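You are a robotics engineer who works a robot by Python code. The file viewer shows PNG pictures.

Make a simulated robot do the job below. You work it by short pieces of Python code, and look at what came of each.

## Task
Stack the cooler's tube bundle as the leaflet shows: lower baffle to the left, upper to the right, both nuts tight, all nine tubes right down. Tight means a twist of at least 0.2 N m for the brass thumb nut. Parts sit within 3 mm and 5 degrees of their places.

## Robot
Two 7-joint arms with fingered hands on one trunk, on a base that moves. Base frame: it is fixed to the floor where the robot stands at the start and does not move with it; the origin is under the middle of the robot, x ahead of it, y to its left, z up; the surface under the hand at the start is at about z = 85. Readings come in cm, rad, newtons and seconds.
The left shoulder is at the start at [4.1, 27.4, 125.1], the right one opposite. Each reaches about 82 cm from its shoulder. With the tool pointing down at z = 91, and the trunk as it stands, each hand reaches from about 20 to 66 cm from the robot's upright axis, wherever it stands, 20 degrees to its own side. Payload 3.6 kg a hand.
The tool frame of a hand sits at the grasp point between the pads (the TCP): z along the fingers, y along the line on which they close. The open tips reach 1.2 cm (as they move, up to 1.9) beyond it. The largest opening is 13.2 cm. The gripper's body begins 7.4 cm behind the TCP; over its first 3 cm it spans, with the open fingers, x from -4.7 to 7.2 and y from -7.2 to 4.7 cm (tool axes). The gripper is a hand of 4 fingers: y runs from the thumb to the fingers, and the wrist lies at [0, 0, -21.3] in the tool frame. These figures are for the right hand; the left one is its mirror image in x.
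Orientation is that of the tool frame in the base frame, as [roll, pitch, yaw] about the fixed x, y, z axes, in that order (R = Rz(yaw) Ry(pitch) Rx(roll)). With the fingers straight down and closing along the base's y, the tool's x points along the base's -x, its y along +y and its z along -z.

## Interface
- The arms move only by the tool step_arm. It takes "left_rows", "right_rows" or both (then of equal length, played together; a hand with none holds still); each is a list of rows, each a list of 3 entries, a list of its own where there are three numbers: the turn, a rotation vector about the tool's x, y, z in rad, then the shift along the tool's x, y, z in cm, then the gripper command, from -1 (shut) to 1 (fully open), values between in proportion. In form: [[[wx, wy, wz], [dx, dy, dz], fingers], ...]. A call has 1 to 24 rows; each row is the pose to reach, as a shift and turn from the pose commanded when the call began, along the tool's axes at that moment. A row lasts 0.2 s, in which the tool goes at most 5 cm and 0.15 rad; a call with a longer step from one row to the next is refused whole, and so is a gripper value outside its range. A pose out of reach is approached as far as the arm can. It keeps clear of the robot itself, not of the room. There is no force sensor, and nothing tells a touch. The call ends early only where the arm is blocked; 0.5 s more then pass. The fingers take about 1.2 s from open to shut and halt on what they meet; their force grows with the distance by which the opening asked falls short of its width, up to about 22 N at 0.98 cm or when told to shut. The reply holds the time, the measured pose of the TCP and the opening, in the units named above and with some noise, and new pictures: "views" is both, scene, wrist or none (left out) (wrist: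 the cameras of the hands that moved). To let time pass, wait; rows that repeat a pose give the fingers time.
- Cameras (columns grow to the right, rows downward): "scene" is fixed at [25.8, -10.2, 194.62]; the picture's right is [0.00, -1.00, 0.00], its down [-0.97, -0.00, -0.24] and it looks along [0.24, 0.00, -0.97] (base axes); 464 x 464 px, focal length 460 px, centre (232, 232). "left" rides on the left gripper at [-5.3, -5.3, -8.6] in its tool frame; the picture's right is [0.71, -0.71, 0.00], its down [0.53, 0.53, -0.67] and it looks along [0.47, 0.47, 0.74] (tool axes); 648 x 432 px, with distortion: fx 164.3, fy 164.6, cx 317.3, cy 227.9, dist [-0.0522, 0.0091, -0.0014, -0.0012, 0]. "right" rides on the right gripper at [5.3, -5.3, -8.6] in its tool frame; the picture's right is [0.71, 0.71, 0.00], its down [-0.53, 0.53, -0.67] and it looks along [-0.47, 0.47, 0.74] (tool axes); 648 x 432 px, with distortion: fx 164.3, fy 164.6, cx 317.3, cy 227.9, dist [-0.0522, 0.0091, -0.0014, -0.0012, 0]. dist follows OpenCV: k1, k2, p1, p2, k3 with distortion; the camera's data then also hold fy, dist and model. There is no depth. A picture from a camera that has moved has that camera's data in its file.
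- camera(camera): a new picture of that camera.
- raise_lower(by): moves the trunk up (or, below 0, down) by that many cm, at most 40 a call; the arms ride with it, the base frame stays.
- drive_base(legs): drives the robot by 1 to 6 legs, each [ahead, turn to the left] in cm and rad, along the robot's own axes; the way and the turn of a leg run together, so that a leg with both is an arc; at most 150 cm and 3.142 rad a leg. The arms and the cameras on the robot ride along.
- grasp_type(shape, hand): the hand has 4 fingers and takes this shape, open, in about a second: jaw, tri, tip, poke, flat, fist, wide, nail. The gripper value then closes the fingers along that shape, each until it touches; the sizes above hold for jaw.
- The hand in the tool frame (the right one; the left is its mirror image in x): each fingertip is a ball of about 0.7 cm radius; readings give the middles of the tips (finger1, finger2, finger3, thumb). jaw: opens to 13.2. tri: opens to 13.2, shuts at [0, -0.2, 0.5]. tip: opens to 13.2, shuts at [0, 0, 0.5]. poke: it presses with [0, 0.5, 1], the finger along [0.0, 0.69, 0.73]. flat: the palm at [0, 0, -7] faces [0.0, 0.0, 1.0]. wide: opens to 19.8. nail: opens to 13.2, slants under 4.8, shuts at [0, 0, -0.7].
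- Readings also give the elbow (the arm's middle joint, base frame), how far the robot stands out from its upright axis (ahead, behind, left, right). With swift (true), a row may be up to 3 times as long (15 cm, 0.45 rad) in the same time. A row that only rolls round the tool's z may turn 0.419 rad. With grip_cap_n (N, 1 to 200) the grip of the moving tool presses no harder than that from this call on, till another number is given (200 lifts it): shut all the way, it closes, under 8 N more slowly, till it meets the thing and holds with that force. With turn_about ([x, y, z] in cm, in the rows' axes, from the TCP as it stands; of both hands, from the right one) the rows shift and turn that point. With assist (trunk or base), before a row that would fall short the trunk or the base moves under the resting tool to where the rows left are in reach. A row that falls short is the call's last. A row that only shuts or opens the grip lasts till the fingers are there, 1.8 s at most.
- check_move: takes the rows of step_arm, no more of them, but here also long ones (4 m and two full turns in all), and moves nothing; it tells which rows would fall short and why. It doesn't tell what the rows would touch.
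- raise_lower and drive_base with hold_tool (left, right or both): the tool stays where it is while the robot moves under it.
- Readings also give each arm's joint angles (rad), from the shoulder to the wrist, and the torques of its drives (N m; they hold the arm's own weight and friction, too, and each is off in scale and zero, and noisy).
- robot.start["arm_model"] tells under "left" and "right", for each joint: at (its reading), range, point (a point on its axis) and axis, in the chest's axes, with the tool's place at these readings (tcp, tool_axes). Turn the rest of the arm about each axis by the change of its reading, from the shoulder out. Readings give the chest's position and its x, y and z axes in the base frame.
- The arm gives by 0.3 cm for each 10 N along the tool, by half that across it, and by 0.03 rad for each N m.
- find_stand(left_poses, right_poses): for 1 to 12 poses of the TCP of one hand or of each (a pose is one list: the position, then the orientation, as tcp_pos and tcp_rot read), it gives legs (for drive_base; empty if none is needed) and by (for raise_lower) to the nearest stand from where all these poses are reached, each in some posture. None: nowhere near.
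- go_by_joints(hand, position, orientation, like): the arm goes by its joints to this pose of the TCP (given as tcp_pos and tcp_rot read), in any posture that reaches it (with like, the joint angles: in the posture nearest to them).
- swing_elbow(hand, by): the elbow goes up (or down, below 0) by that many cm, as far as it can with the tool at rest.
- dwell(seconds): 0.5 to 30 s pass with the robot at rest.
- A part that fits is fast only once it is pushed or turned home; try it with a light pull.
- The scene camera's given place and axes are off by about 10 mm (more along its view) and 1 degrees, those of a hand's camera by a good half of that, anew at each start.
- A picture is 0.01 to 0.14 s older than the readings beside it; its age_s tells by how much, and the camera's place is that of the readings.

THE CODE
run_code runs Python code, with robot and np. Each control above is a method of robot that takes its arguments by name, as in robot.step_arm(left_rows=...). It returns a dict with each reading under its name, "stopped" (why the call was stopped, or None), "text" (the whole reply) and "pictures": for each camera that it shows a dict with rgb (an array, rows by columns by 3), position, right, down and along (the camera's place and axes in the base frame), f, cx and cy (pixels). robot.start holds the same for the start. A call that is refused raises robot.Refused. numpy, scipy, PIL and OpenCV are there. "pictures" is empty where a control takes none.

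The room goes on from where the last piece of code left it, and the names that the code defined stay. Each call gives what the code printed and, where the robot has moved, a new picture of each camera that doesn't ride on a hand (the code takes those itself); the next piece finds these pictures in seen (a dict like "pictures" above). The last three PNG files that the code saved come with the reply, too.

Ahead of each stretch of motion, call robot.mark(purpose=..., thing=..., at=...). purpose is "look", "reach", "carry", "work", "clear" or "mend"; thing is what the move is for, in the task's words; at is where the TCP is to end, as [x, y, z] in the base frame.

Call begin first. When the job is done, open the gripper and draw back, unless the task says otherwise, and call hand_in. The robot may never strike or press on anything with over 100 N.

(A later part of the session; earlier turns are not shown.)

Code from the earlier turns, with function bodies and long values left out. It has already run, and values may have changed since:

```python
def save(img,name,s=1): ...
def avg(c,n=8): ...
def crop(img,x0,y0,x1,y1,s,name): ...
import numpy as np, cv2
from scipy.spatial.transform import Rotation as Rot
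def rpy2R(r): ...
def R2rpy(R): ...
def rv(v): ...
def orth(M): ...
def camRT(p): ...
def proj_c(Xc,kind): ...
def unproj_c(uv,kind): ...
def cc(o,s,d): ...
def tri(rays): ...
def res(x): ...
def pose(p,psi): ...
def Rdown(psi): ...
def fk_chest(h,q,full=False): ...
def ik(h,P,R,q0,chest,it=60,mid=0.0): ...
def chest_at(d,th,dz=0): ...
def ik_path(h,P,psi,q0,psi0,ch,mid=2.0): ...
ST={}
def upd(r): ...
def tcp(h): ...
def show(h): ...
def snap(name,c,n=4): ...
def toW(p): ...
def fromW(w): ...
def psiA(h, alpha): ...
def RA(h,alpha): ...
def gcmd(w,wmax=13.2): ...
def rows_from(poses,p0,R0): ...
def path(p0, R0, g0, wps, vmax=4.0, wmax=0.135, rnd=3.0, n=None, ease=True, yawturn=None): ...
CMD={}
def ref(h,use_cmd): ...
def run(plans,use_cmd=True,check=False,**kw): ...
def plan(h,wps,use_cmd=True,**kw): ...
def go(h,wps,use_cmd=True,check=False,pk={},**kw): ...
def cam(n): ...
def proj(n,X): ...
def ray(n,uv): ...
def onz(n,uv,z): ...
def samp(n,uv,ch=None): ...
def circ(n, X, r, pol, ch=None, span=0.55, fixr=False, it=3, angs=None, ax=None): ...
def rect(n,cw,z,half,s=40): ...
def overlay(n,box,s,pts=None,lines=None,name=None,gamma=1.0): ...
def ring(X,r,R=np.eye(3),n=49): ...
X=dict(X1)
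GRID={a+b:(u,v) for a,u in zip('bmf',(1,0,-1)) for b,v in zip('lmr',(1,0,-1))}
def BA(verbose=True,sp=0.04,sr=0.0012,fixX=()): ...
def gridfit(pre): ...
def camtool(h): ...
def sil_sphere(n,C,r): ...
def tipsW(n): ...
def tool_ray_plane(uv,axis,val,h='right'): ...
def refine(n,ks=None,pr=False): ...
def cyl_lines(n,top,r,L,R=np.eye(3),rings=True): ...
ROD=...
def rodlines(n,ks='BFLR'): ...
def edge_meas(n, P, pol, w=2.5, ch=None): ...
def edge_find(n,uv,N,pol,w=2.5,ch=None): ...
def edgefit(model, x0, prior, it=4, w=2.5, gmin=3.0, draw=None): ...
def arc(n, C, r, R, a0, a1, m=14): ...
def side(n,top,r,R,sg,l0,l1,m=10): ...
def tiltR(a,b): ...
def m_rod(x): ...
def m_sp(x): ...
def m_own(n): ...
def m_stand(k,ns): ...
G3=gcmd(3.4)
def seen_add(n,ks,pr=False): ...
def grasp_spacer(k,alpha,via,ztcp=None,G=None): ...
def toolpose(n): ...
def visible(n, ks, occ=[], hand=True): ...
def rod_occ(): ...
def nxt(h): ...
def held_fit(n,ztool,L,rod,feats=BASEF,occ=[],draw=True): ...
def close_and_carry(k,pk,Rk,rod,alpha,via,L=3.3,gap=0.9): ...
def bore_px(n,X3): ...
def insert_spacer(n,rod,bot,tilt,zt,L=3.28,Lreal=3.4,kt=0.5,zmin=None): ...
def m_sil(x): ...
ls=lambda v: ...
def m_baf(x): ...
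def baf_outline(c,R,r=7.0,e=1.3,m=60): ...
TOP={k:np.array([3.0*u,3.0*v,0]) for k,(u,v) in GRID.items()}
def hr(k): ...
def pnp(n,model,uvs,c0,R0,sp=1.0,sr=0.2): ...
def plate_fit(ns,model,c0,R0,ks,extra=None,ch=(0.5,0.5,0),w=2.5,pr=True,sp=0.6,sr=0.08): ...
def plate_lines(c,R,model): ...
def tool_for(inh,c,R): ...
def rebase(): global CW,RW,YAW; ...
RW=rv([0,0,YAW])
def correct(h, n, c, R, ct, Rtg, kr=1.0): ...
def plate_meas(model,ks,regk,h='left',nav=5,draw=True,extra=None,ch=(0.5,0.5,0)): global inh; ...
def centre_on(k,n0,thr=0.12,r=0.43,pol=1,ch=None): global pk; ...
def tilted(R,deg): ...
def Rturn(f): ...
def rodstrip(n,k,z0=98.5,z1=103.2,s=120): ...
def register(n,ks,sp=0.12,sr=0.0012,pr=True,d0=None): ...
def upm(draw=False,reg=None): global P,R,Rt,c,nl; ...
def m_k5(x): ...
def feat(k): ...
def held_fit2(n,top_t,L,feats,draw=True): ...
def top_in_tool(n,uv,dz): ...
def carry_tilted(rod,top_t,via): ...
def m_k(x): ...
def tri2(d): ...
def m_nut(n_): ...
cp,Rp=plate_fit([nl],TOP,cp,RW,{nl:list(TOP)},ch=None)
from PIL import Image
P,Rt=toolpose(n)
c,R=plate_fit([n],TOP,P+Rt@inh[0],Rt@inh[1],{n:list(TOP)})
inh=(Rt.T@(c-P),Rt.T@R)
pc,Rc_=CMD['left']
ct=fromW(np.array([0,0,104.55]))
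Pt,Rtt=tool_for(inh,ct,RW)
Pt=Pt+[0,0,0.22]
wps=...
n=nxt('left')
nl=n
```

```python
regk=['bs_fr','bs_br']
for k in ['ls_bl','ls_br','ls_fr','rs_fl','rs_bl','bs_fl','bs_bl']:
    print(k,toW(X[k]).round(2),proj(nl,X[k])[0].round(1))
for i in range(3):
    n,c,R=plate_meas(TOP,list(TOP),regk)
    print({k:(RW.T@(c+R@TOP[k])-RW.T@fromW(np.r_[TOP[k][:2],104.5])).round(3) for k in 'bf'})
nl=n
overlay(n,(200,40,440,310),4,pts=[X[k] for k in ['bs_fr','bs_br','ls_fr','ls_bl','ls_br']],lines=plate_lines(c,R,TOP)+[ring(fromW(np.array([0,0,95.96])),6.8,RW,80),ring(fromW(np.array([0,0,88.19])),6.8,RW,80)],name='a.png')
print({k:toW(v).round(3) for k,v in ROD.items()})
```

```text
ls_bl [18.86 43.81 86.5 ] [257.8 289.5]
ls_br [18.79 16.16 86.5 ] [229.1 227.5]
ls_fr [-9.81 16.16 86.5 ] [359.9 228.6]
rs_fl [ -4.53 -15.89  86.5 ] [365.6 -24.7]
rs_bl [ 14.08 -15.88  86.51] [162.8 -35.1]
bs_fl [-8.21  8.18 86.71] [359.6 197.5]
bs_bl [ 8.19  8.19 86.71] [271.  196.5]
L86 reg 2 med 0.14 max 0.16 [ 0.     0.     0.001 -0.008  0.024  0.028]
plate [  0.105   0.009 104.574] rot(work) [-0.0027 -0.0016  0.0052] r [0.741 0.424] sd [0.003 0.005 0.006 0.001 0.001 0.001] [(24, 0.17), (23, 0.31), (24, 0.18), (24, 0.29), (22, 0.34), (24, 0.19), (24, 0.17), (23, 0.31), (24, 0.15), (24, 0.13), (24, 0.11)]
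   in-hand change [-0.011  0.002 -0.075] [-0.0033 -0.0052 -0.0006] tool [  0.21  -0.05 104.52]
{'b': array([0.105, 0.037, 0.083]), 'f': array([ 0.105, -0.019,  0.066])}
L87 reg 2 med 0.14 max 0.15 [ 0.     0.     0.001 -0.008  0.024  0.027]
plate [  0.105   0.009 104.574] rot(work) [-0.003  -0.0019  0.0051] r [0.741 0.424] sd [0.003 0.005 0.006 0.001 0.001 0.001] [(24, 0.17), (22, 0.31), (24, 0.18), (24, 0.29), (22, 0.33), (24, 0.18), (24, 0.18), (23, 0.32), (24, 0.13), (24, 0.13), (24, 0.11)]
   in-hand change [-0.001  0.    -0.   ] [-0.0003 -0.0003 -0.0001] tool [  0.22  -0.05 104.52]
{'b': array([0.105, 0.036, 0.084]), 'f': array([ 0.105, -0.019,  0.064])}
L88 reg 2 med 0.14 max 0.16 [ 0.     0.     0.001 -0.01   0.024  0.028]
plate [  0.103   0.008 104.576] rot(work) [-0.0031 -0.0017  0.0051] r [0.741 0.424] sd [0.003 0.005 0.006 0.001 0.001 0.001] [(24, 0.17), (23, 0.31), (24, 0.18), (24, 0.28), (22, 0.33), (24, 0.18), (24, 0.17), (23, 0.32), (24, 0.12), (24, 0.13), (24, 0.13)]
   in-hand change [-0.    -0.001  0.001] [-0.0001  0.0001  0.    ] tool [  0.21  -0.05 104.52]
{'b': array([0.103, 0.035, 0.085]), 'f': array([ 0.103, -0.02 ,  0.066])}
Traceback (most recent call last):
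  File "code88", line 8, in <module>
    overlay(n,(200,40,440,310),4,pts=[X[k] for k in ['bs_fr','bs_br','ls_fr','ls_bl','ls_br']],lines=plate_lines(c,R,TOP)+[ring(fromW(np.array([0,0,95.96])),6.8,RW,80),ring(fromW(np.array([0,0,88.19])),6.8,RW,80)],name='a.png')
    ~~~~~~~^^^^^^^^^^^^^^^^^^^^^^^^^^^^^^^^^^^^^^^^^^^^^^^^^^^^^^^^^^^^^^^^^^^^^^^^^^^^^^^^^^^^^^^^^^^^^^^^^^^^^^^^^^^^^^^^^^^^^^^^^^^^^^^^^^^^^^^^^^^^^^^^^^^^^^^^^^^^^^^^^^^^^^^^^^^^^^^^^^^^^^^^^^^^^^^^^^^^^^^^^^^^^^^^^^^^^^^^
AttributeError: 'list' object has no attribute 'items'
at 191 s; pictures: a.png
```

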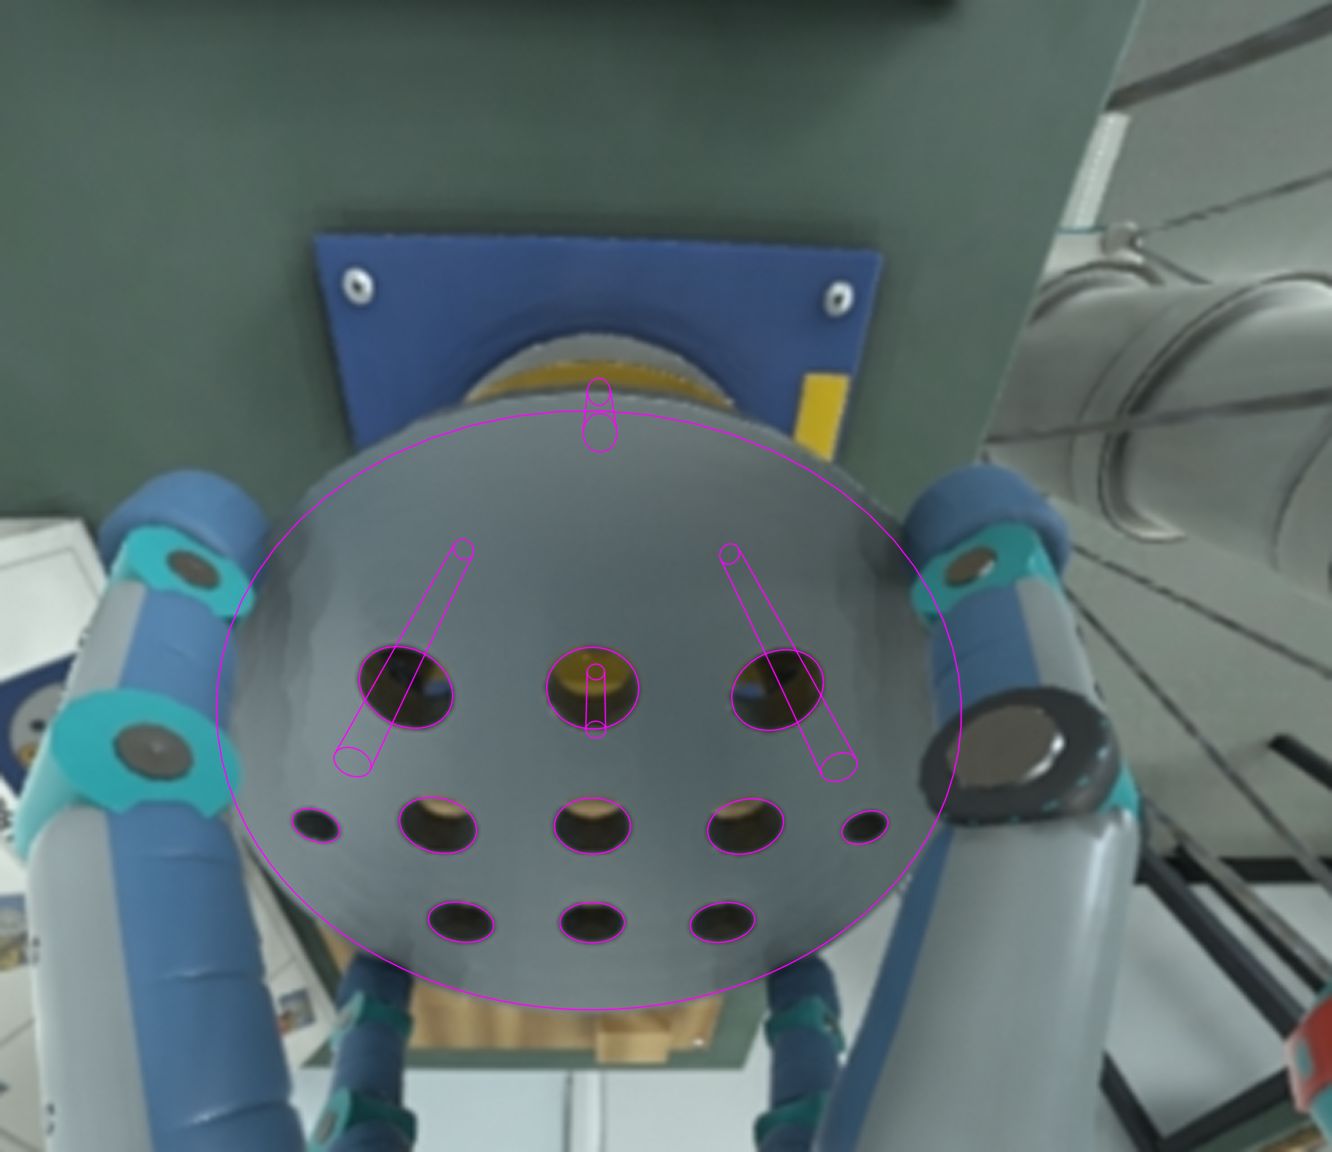

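```python
print(ROD)
p,Rr=correct('left',n,c,R,fromW(np.array([0,0,104.1])),RW)
run({'left':[(p,Rr,-1.0)]*2})
n,c,R=plate_meas(TOP,list(TOP),regk,draw=False)
print({k:(RW.T@(c+R@TOP[k])-RW.T@fromW(np.r_[TOP[k][:2],104.1])).round(3) for k in 'bf'})
```

```text
{'B': array([  5.4 ,   0.  , 102.55]), 'F': array([ -5.4 ,   0.  , 102.55]), 'L': array([ 0.        ,  5.4       , 92.94223857]), 'R': array([ 0.        , -5.4       , 96.65223857])}
left tcp [ 51.48  -6.92 104.03] work [  0.2   -0.15 104.03] psi -58.7 zaxis [-0.0069  0.0005 -1.    ] w 13.07 q [1.672, 0.464, -1.388, 1.625, -1.436, 1.463, -0.946] t 191.8 stopped None
   meas-cmd [ 0.204 -0.084 -0.137] [-0.0028  0.0034  0.0006]
L89 reg 2 med 0.04 max 0.06 [ 0.     0.    -0.    -0.082  0.046  0.037]
plate [ -0.062   0.063 104.04 ] rot(work) [-0.0039 -0.0015 -0.0026] r [0.742 0.426] sd [0.003 0.005 0.006 0.001 0.001 0.001] [(24, 0.18), (24, 0.24), (24, 0.16), (24, 0.3), (24, 0.16), (24, 0.17), (24, 0.2), (24, 0.17), (24, 0.13), (24, 0.09), (24, 0.11)]
   in-hand change [ 0.     0.001 -0.006] [ 0.0004 -0.0003 -0.0001] tool [  0.05  -0.   103.99]
{'b': array([-0.062,  0.048, -0.052]), 'f': array([-0.062,  0.077, -0.068])}
at 192 s; pictures: scene
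```

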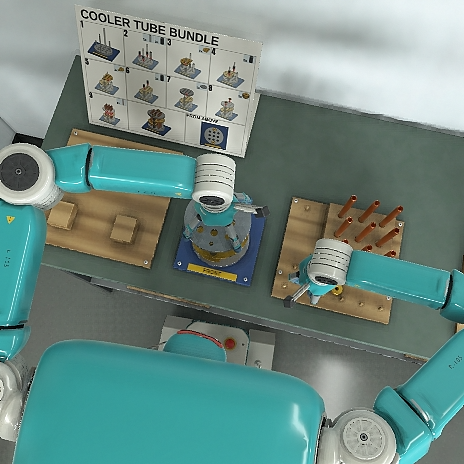

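```python
p0,R0_=CMD['left']
p,Rr=correct('left',n,c,R,fromW(np.array([-0.01,0.015,103.1])),RW,kr=0.6)
pm=p.copy(); pm[2]=p0[2]-0.15
pm2=p.copy(); pm2[2]=p0[2]-0.5
run({'left':[(pm,Rr,-1.0),(pm2,Rr,-1.0),(p,Rr,-1.0)]})
n,c,R=plate_meas(TOP,list(TOP),regk,draw=True)
print({k:(RW.T@(c+R@TOP[k])-RW.T@fromW(np.r_[TOP[k][:2],103.1])).round(3) for k in 'bf'}); print(ST['left_fingertips'])
```

```text
left tcp [ 51.43  -6.88 102.94] work [  0.14  -0.13 102.94] psi -58.6 zaxis [-0.0057  0.0082 -0.9999] w 13.07 q [1.662, 0.452, -1.401, 1.614, -1.449, 1.457, -0.946] t 192.9 stopped None
   meas-cmd [ 0.094 -0.01  -0.287] [0.0026 0.0033 0.    ]
L90 reg 2 med 0.15 max 0.17 [ 0.    -0.     0.001  0.042  0.045 -0.016]
plate [ -0.033   0.012 103.055] rot(work) [ 0.0038  0.0012 -0.0038] r [0.74  0.425] sd [0.003 0.005 0.005 0.001 0.001 0.001] [(24, 0.18), (24, 0.09), (24, 0.18), (24, 0.31), (24, 0.09), (22, 0.17), (24, 0.19), (24, 0.27), (24, 0.16), (24, 0.1), (24, 0.07)]
   in-hand change [ 0.004 -0.    -0.007] [-0.0007 -0.0018 -0.0006] tool [  0.07  -0.05 103.01]
{'b': array([-0.033, -0.008, -0.051]), 'f': array([-0.033,  0.033, -0.039])}
[[-7.14, 0.0, 0.51], [-0.06, 7.37, 0.46], [7.46, -0.02, 0.38], [0.0, -7.4, 0.39]]
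at 193 s; pictures: scene, a.png
```

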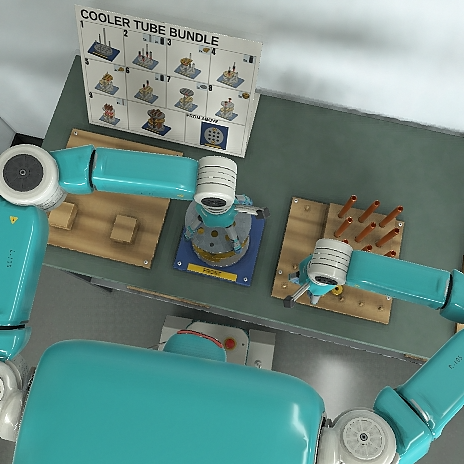

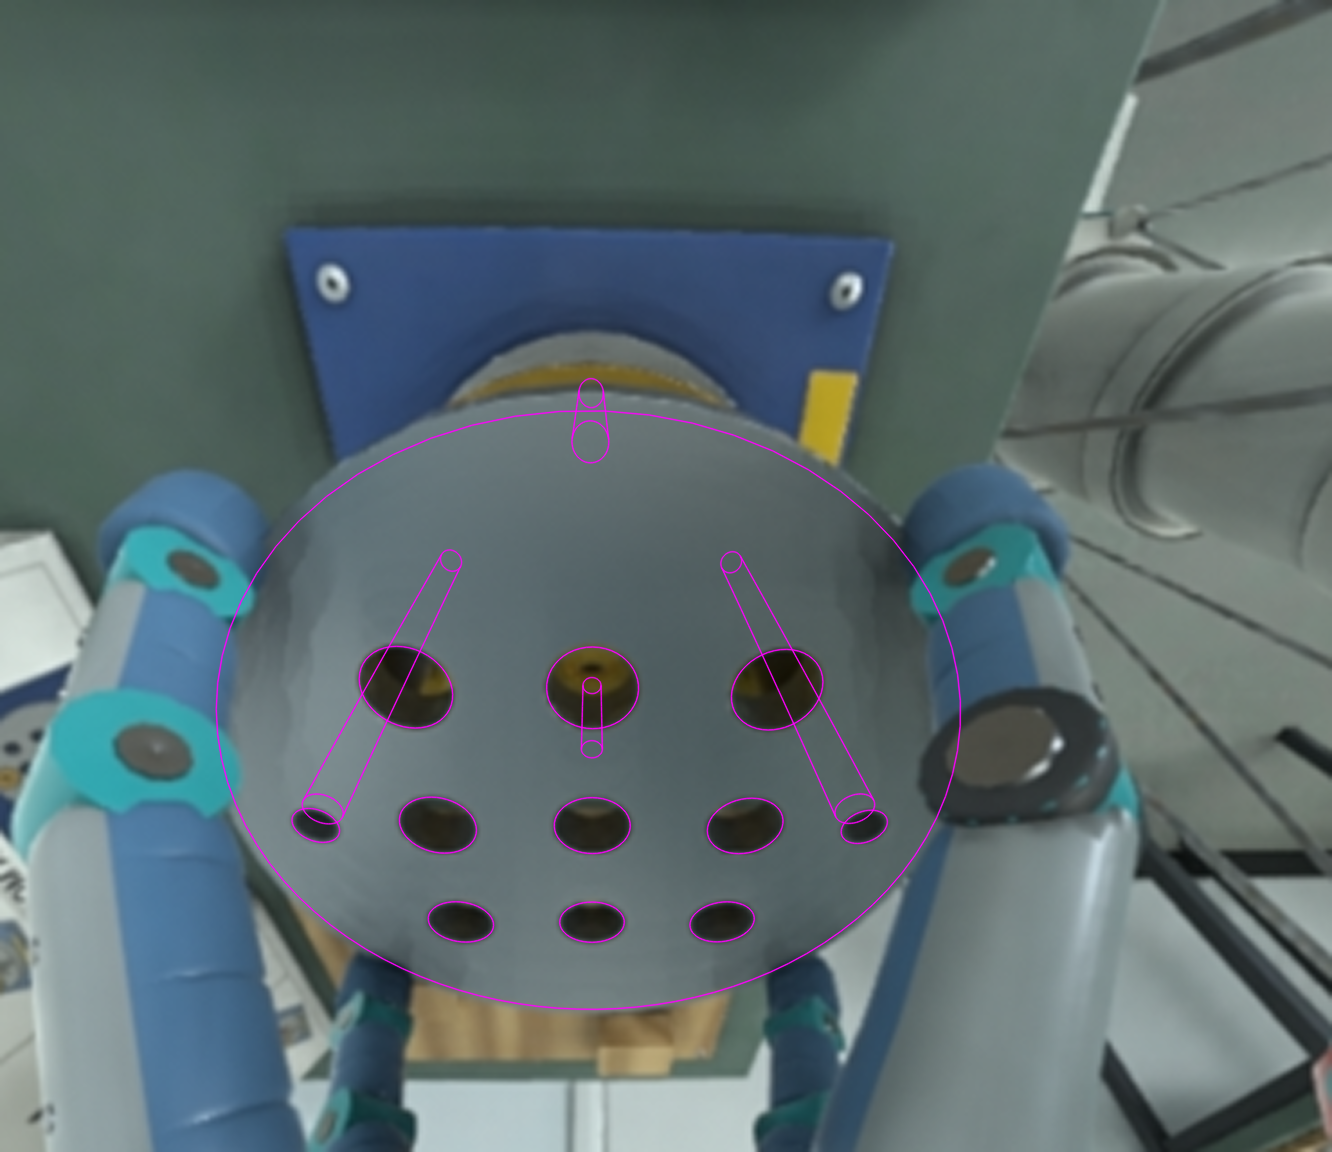

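```python
p0,R0_=CMD['left']
p,Rr=correct('left',n,c,R,fromW(np.array([-0.01,0.005,101.95])),RW,kr=0.6)
run({'left':[(p0+(p-p0)*f,Rr,-1.0) for f in (0.35,0.75,1.0)]})
n,c,R=plate_meas(TOP,GRID if isinstance(GRID,list) else list(GRID),regk,draw=True)
print({k:(RW.T@(c+R@TOP[k])-RW.T@fromW(np.r_[TOP[k][:2],101.95])).round(3) for k in 'bf'}); print(ST['left_fingertips'])
```

```text
left tcp [ 51.42  -6.9  101.95] work [  0.14  -0.15 101.95] psi -58.6 zaxis [-0.0052  0.0074 -1.    ] w 13.07 q [1.644, 0.445, -1.415, 1.616, -1.468, 1.44, -0.941] t 194.0 stopped None
   meas-cmd [ 0.066 -0.025 -0.172] [ 0.0042  0.0033 -0.0022]
L91 reg 2 med 0.05 max 0.05 [ 0.    -0.    -0.     0.028  0.133  0.059]
plate [ -0.082   0.    101.879] rot(work) [ 0.0026  0.0017 -0.0027] r [0.739 0.45 ] sd [0.003 0.006 0.007 0.001 0.002 0.001] [(24, 0.19), (24, 0.08), (24, 0.18), (24, 0.29), (24, 0.11), (24, 0.23), (24, 0.21), (24, 0.37), (24, 0.15)]
   in-hand change [ 0.002 -0.009 -0.002] [-0.0001  0.0016  0.0001] tool [  0.02  -0.05 101.84]
{'b': array([-0.082, -0.014, -0.08 ]), 'f': array([-0.082,  0.015, -0.062])}
[[-7.14, 0.0, 0.51], [-0.06, 7.37, 0.46], [7.46, -0.02, 0.38], [0.0, -7.4, 0.39]]
at 194 s; pictures: scene, a.png
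```

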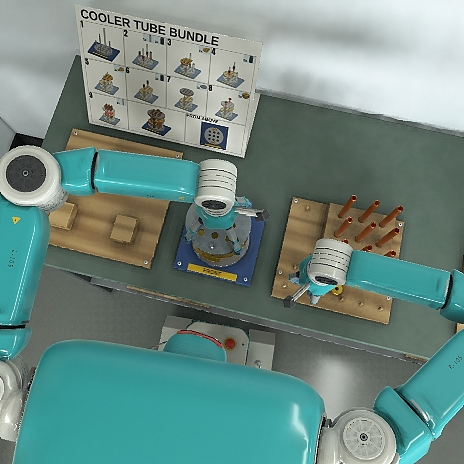

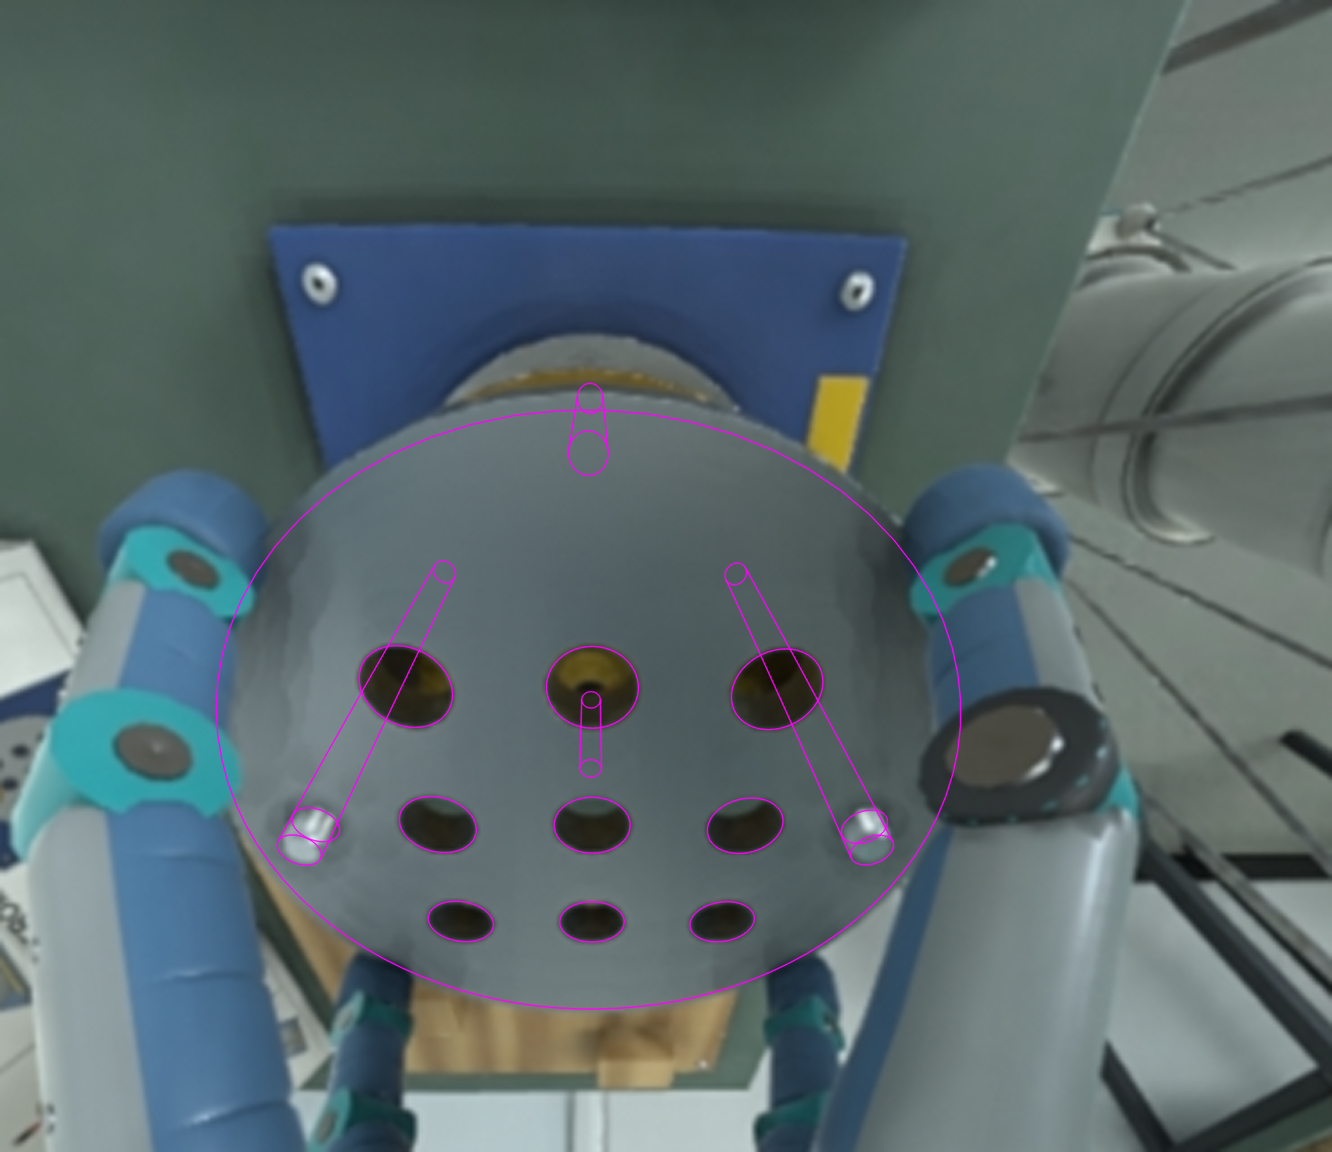

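```python
p0,R0_=CMD['left']
p,Rr=correct('left',n,c,R,fromW(np.array([-0.005,0.0,101.35])),RW,kr=0.5)
pm=p.copy(); pm[2]=p0[2]
run({'left':[(pm,Rr,-1.0),((pm+p)/2,Rr,-1.0),(p,Rr,-1.0)]})
n,c,R=plate_meas(TOP,list(GRID),regk,draw=False)
print(ST['left_fingertips'])
```

```text
left tcp [ 51.35  -6.91 101.4 ] work [  0.07  -0.18 101.4 ] psi -58.2 zaxis [-0.0113  0.     -0.9999] w 13.09 q [1.634, 0.445, -1.419, 1.614, -1.477, 1.428, -0.937] t 195.1 stopped None
   meas-cmd [-0.076 -0.051 -0.193] [-0.003   0.0083  0.0045]
L92 reg 2 med 0.02 max 0.03 [-0.     0.    -0.    -0.056 -0.025 -0.023]
plate [  0.001  -0.002 101.426] rot(work) [-0.0042  0.0007  0.0056] r [0.74 0.45] sd [0.003 0.006 0.007 0.001 0.002 0.001] [(24, 0.18), (24, 0.09), (24, 0.17), (24, 0.28), (24, 0.1), (24, 0.18), (24, 0.18), (24, 0.29), (24, 0.17)]
   in-hand change [-0.003  0.008 -0.02 ] [ 0.0002 -0.0008 -0.0003] tool [  0.11  -0.06 101.41]
[[-7.14, 0.0, 0.51], [-0.06, 7.37, 0.46], [7.46, -0.02, 0.38], [0.0, -7.4, 0.39]]
at 195 s; pictures: scene
```

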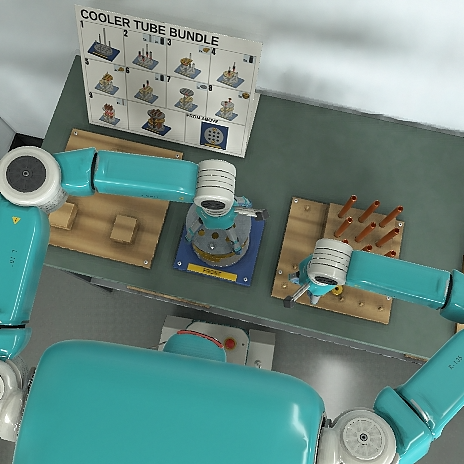

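```python
p0,R0_=CMD['left']
p,Rr=correct('left',n,c,R,fromW(np.array([0.0,0.0,100.42])),RW,kr=0.4)
run({'left':[(p0+(p-p0)*f,Rr,-1.0) for f in (0.3,0.65,1.0)]})
n,c,R=plate_meas(TOP,list(GRID),regk,draw=True)
print(ST['left_fingertips'])
```

```text
left tcp [ 51.47  -6.92 100.58] work [  0.19  -0.16 100.58] psi -58.2 zaxis [-0.0105  0.0006 -0.9999] w 13.04 q [1.621, 0.44, -1.429, 1.613, -1.491, 1.415, -0.935] t 196.2 stopped None
   meas-cmd [ 0.044 -0.034 -0.007] [-0.004   0.0079  0.0067]
L93 reg 2 med 0.03 max 0.03 [-0.     0.     0.    -0.041 -0.059  0.045]
plate [ -0.     -0.023 100.582] rot(work) [-0.0041 -0.0018  0.0053] r [0.74 0.45] sd [0.003 0.006 0.008 0.002 0.002 0.001] [(24, 0.19), (24, 0.11), (24, 0.17), (24, 0.31), (21, 0.44), (24, 0.17), (24, 0.21), (24, 0.33), (24, 0.19)]
   in-hand change [-0.002 -0.002  0.011] [ 0.0004 -0.0012 -0.0002] tool [  0.11  -0.08 100.55]
[[-7.14, 0.0, 0.51], [-0.06, 7.37, 0.46], [7.46, -0.02, 0.38], [0.0, -7.4, 0.39]]
at 196 s; pictures: scene, a.png
```

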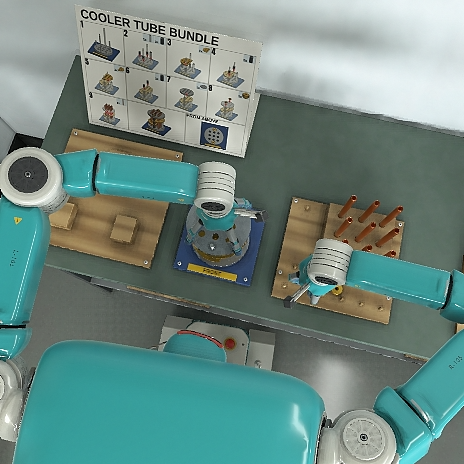

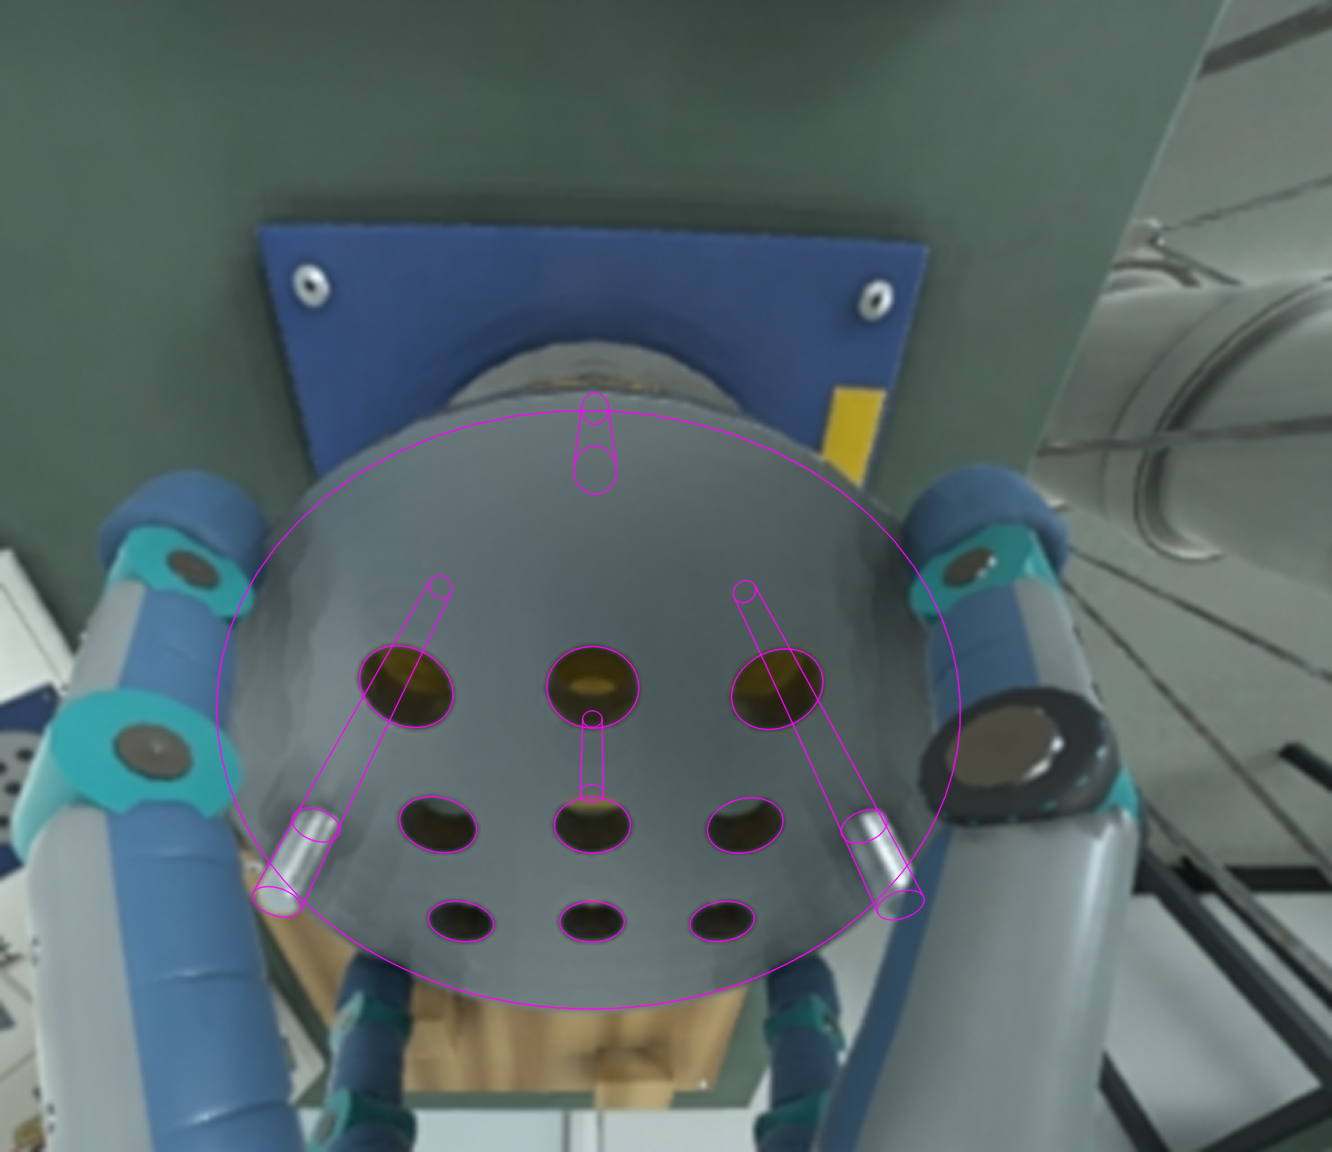

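```python
p0,R0_=CMD['left']
robot.mark(purpose='clear',thing='top sheet',at=fromW(np.array([3.2,20,98.5])).round(1).tolist())
run({'left':[(p0,R0_,gcmd(16.0,19.8))]})
print(ST['left_fingertips'])
n=nxt('left'); snap(n,'left',5); register(n,regk); nl=n
cT,RTop=plate_fit([n],TOP,fromW(np.array([0,0,100.58])),RW,{n:list(GRID)})
n=nxt('right'); snap(n,'right',5); nr=n
ks=visible(n,[k for k in X if k.startswith(('p_','rs_','k'))]+['n2']); print(ks)
Image.fromarray(robot.camera(camera='right')['pictures']['right']['rgb']).resize((1296,864),Image.LANCZOS).save('r.png')
print(ST['right_joint torques'], ST['right_fingertips'])
```

```text
left tcp [ 51.38  -6.92 100.33] work [  0.1   -0.18 100.33] psi -58.2 zaxis [-0.0105  0.0006 -0.9999] w 16.17 q [1.618, 0.44, -1.431, 1.613, -1.494, 1.414, -0.937] t 197.8 stopped None
   meas-cmd [-0.043 -0.056 -0.257] [-0.004   0.0079  0.0067]
[[-8.56, 0.03, -0.4], [-0.02, 8.59, -0.27], [8.61, 0.06, -0.42], [0.0, -8.69, -0.42]]
L94 reg 2 med 0.17 max 0.19 [ 0.     0.     0.001 -0.007  0.105  0.032]
plate [  0.041  -0.028 100.58 ] rot(work) [-0.0009 -0.0006  0.0037] r [0.74 0.45] sd [0.003 0.006 0.007 0.001 0.002 0.001] [(24, 0.15), (24, 0.09), (24, 0.16), (24, 0.19), (23, 0.45), (24, 0.12), (24, 0.15), (24, 0.31), (24, 0.16)]
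['rs_br', 'rs_fl']
[9.98, 4.79, 4.86, 1.06, 0.03, -0.06, 0.04] [[2.38, -0.02, 0.53], [0.01, 2.45, 0.68], [-2.38, 0.04, 0.47], [0.02, -2.4, 0.51]]
at 198 s; pictures: scene, r.png
```

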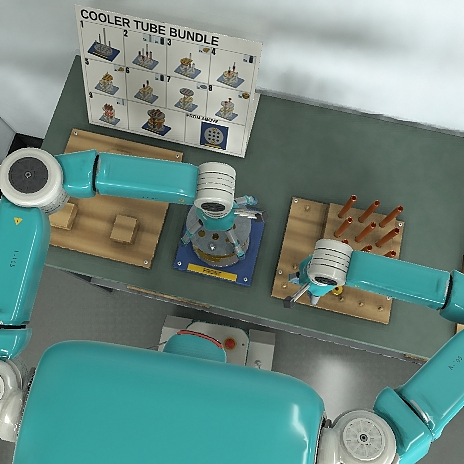

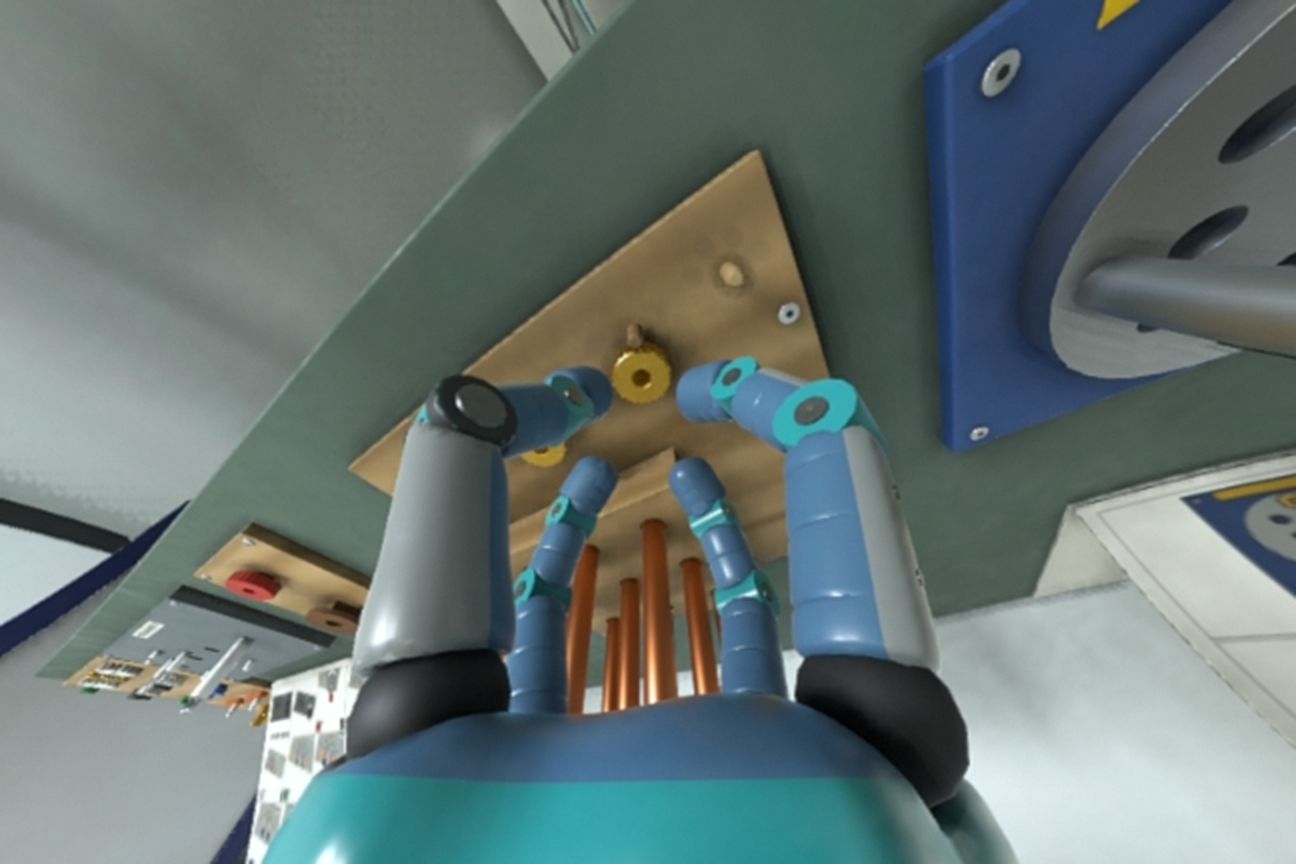

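```python
for k in GRID: X['ts_'+k]=fromW(np.array([0.02,-0.015,100.58]))+RW@rv(np.array([0,0,0.003]))@TOP[k]
print(feat('ts_mm'))
register(nr,['rs_fl','bs_fr','bs_br','rs_br'])
c,r_,rms,con=circ(nr,X['n1'],**feat('n1')); print(toW(c),r_,rms,con)
P,Rt=toolpose(nr); print('tool',toW(P),'nut-tool',RW.T@(c-P), 'tilt',RW.T@Rt[:,2]); print('cmd',toW(CMD['right'][0]))
overlay(nr,(280,150,360,220),14,lines=[ring(c,0.41,RW),ring(c,1.3,RW,40),ring(c-[0,0,1.1],1.3,RW,40)],name='a.png')
# left observer pose
Ro=RA('left',150); Po=fromW(np.array([3.2,20.3,98.5]))
p0,R0_=CMD['left']
wl=[(p0+[0,0,6.0],R0_,gcmd(16.0,19.8)),(fromW(np.array([1.5,12,106.5])),RA('left',-135),gcmd(12,19.8)),(fromW(np.array([3.2,20.3,103.5])),RA('left',-185),gcmd(6,19.8)),(Po,Ro,gcmd(3.5,19.8))]
pl=plan('left',wl,vmax=3.5); print(len(pl))
for p,R,g in pl: print(toW(p).round(1), round(g,2), end=' | ')
run({'left':pl},check=True)
```

```text
{'r': 0.74, 'pol': 1}
R95 reg 3 med 0.22 max 0.24 [ 0.     0.    -0.    -0.05  -0.046 -0.135]
[ -6.00272242 -22.75271951  87.92556798] 0.4178482913599229 0.012220526961437621 47.5006103515625
tool [ -6.13067286 -22.64206505  92.96420853] nut-tool [ 0.12795045 -0.11065446 -5.03864055] tilt [-0.00542856  0.00456089 -0.99997486]
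cmd [ -6.03227848 -22.73604774  92.92556798]
19
[  0.1  -0.1 101.8] 0.62 | [  0.2  -0.1 104.9] 0.61 | [  0.3   1.  106.5] 0.58 | [  0.5   3.  106.6] 0.51 | [  0.7   5.  106.5] 0.44 | [  1.    7.1 106.5] 0.38 | [  1.2   9.1 106.5] 0.31 | [  1.4  11.1 106.5] 0.24 | [  1.7  12.7 106.2] 0.16 | [  1.9  14.  105.8] 0.06 | [  2.2  15.3 105.3] -0.03 | [  2.4  16.5 104.9] -0.12 | [  2.7  17.8 104.4] -0.21 | [  3.   19.1 103.9] -0.31 | [  3.2  20.1 103.3] -0.39 | [  3.2  20.3 101.9] -0.47 | [  3.2  20.3 100.4] -0.55 | [ 3.2 20.3 99. ] -0.62 | [ 3.2 20.3 98.5] -0.65 | left hand would fall short: row 16, 17, 18, 19 (row 16: joint 7 at its end (1 is at the shoulder); short by 0.8 cm and 0.087 rad; another posture of the arm reaches the last pose; with assist the robot looks for a place from which the rows are in reach)
left fingertips at the last pose, as now bent (base frame): [[50.8, 12.0, 98.7], [59.5, 3.6, 98.6], [67.9, 12.3, 98.7], [59.2, 20.8, 98.7]]
at 198 s; pictures: scene, a.png
```

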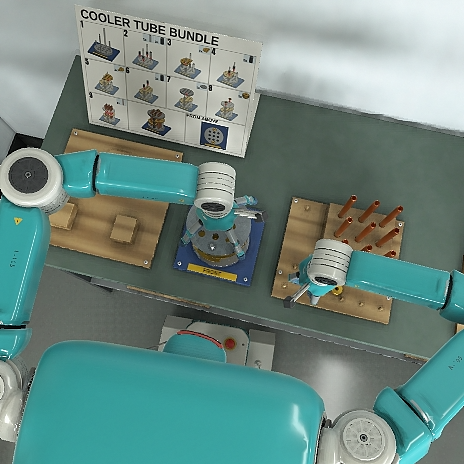

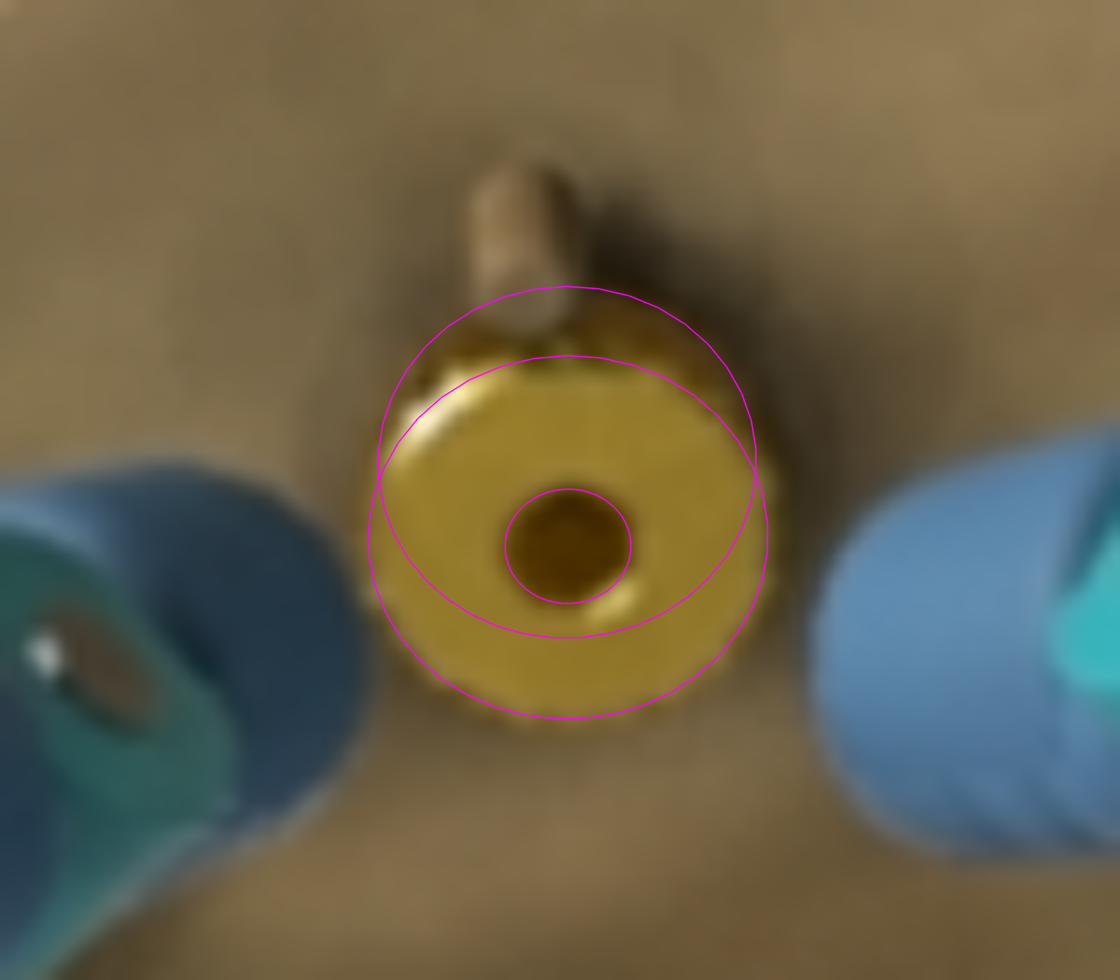

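```python
Ro=RA('left',30); Po=fromW(np.array([-3.2,20.3,98.5]))
p0,R0_=CMD['left']
wl=[(p0+[0,0,6.2],R0_,gcmd(16.0,19.8)),(fromW(np.array([-1.0,12,106.7])),RA('left',-45),gcmd(12,19.8)),(fromW(np.array([-3.2,20.3,103.5])),RA('left',5),gcmd(6,19.8)),(Po,Ro,gcmd(3.5,19.8))]
pl=plan('left',wl,vmax=3.5)
pr0,Rr0=CMD['right']
pg=pr0+RW@np.array([0.128,-0.11,-5.08])
pr=plan('right',[(pg,Rr0,G3,5)])
pr=[(pr0,Rr0,G3)]*(len(pl)-len(pr))+pr
run({'left':pl,'right':pr},check=True)
```

```text
every row is in reach
left fingertips at the last pose, as now bent (base frame): [[57.3, 21.2, 98.7], [45.6, 17.8, 98.6], [49.0, 6.1, 98.7], [60.8, 9.5, 98.7]]
right fingertips at the last pose, as now bent (base frame): [[40.1, -25.0, 87.4], [42.5, -27.5, 87.3], [40.0, -29.7, 87.4], [37.7, -27.3, 87.4]]
at 198 s; pictures: scene
```

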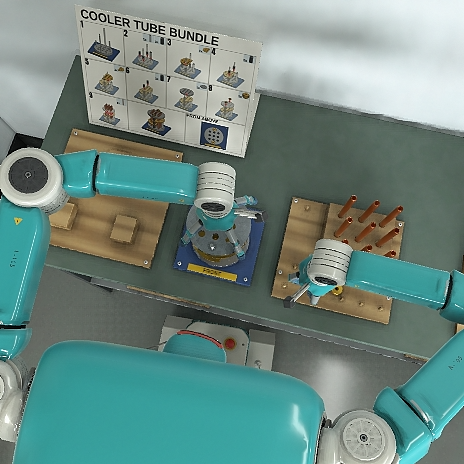

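```python
robot.mark(purpose='clear',thing='top sheet',at=Po.round(1).tolist())
k=len(pl)-5
robot.mark(purpose='reach',thing='brass thumb nut',at=pg.round(1).tolist())
run({'left':pl,'right':pr})
print(ST['right_fingertips'])
nl=nxt('left'); snap(nl,'left',4); nr=nxt('right'); snap(nr,'right',4)
Image.fromarray(robot.camera(camera='left')['pictures']['left']['rgb']).resize((1296,864),Image.LANCZOS).save('l.png')
register(nr,['rs_fl','bs_fr','bs_br'])
c,r_,rms,con=circ(nr,X['n1'],**feat('n1')); print(toW(c),r_,rms,con)
P,Rt=toolpose(nr); print('tool',toW(P),'nut-tool',RW.T@(c-P), 'tilt',RW.T@Rt[:,2]); print('cmd',toW(CMD['right'][0]))
overlay(nr,(250,150,400,280),8,lines=[ring(c,0.41,RW),ring(c,1.3,RW,40),ring(c-[0,0,1.1],1.3,RW,40)],name='a.png')
```

```text
left tcp [53.07 13.57 98.22] work [-3.19 20.12 98.22] psi 61.1 zaxis [-0.0023  0.0013 -1.    ] w 3.49 q [1.499, 1.058, -1.546, 2.068, -1.557, 1.283, 0.963] t 202.7 stopped None
   meas-cmd [ 0.009 -0.184 -0.28 ] [ 0.0007  0.0025 -0.0003]
right tcp [ 40.02 -27.31  87.83] work [ -6.02 -22.7   87.83] psi -91.5 zaxis [ 0.0037  0.0039 -1.    ] w 3.3 q [1.035, 1.012, -1.384, 2.194, -1.965, 1.354, -1.857] t 202.7 stopped None
   meas-cmd [-0.111  0.143 -0.016] [ 0.0047 -0.0027  0.0079]
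[[2.38, -0.02, 0.53], [0.01, 2.45, 0.68], [-2.38, 0.04, 0.47], [0.02, -2.4, 0.51]]
R97 reg 2 med 0.03 max 0.04 [-0.     0.    -0.     0.016  0.018 -0.009]
[ -6.0041548  -22.75437785  87.92556798] 0.4299999460061921 0.021807980684124133 66.77833557128906
tool [ -6.09630948 -22.67812643  87.94423255] nut-tool [ 0.09215468 -0.07625143 -0.01866456] tilt [ 0.00254558  0.00556077 -0.9999813 ]
cmd [ -5.90427848 -22.84604774  87.84556798]
at 203 s; pictures: scene, l.png, a.png
```

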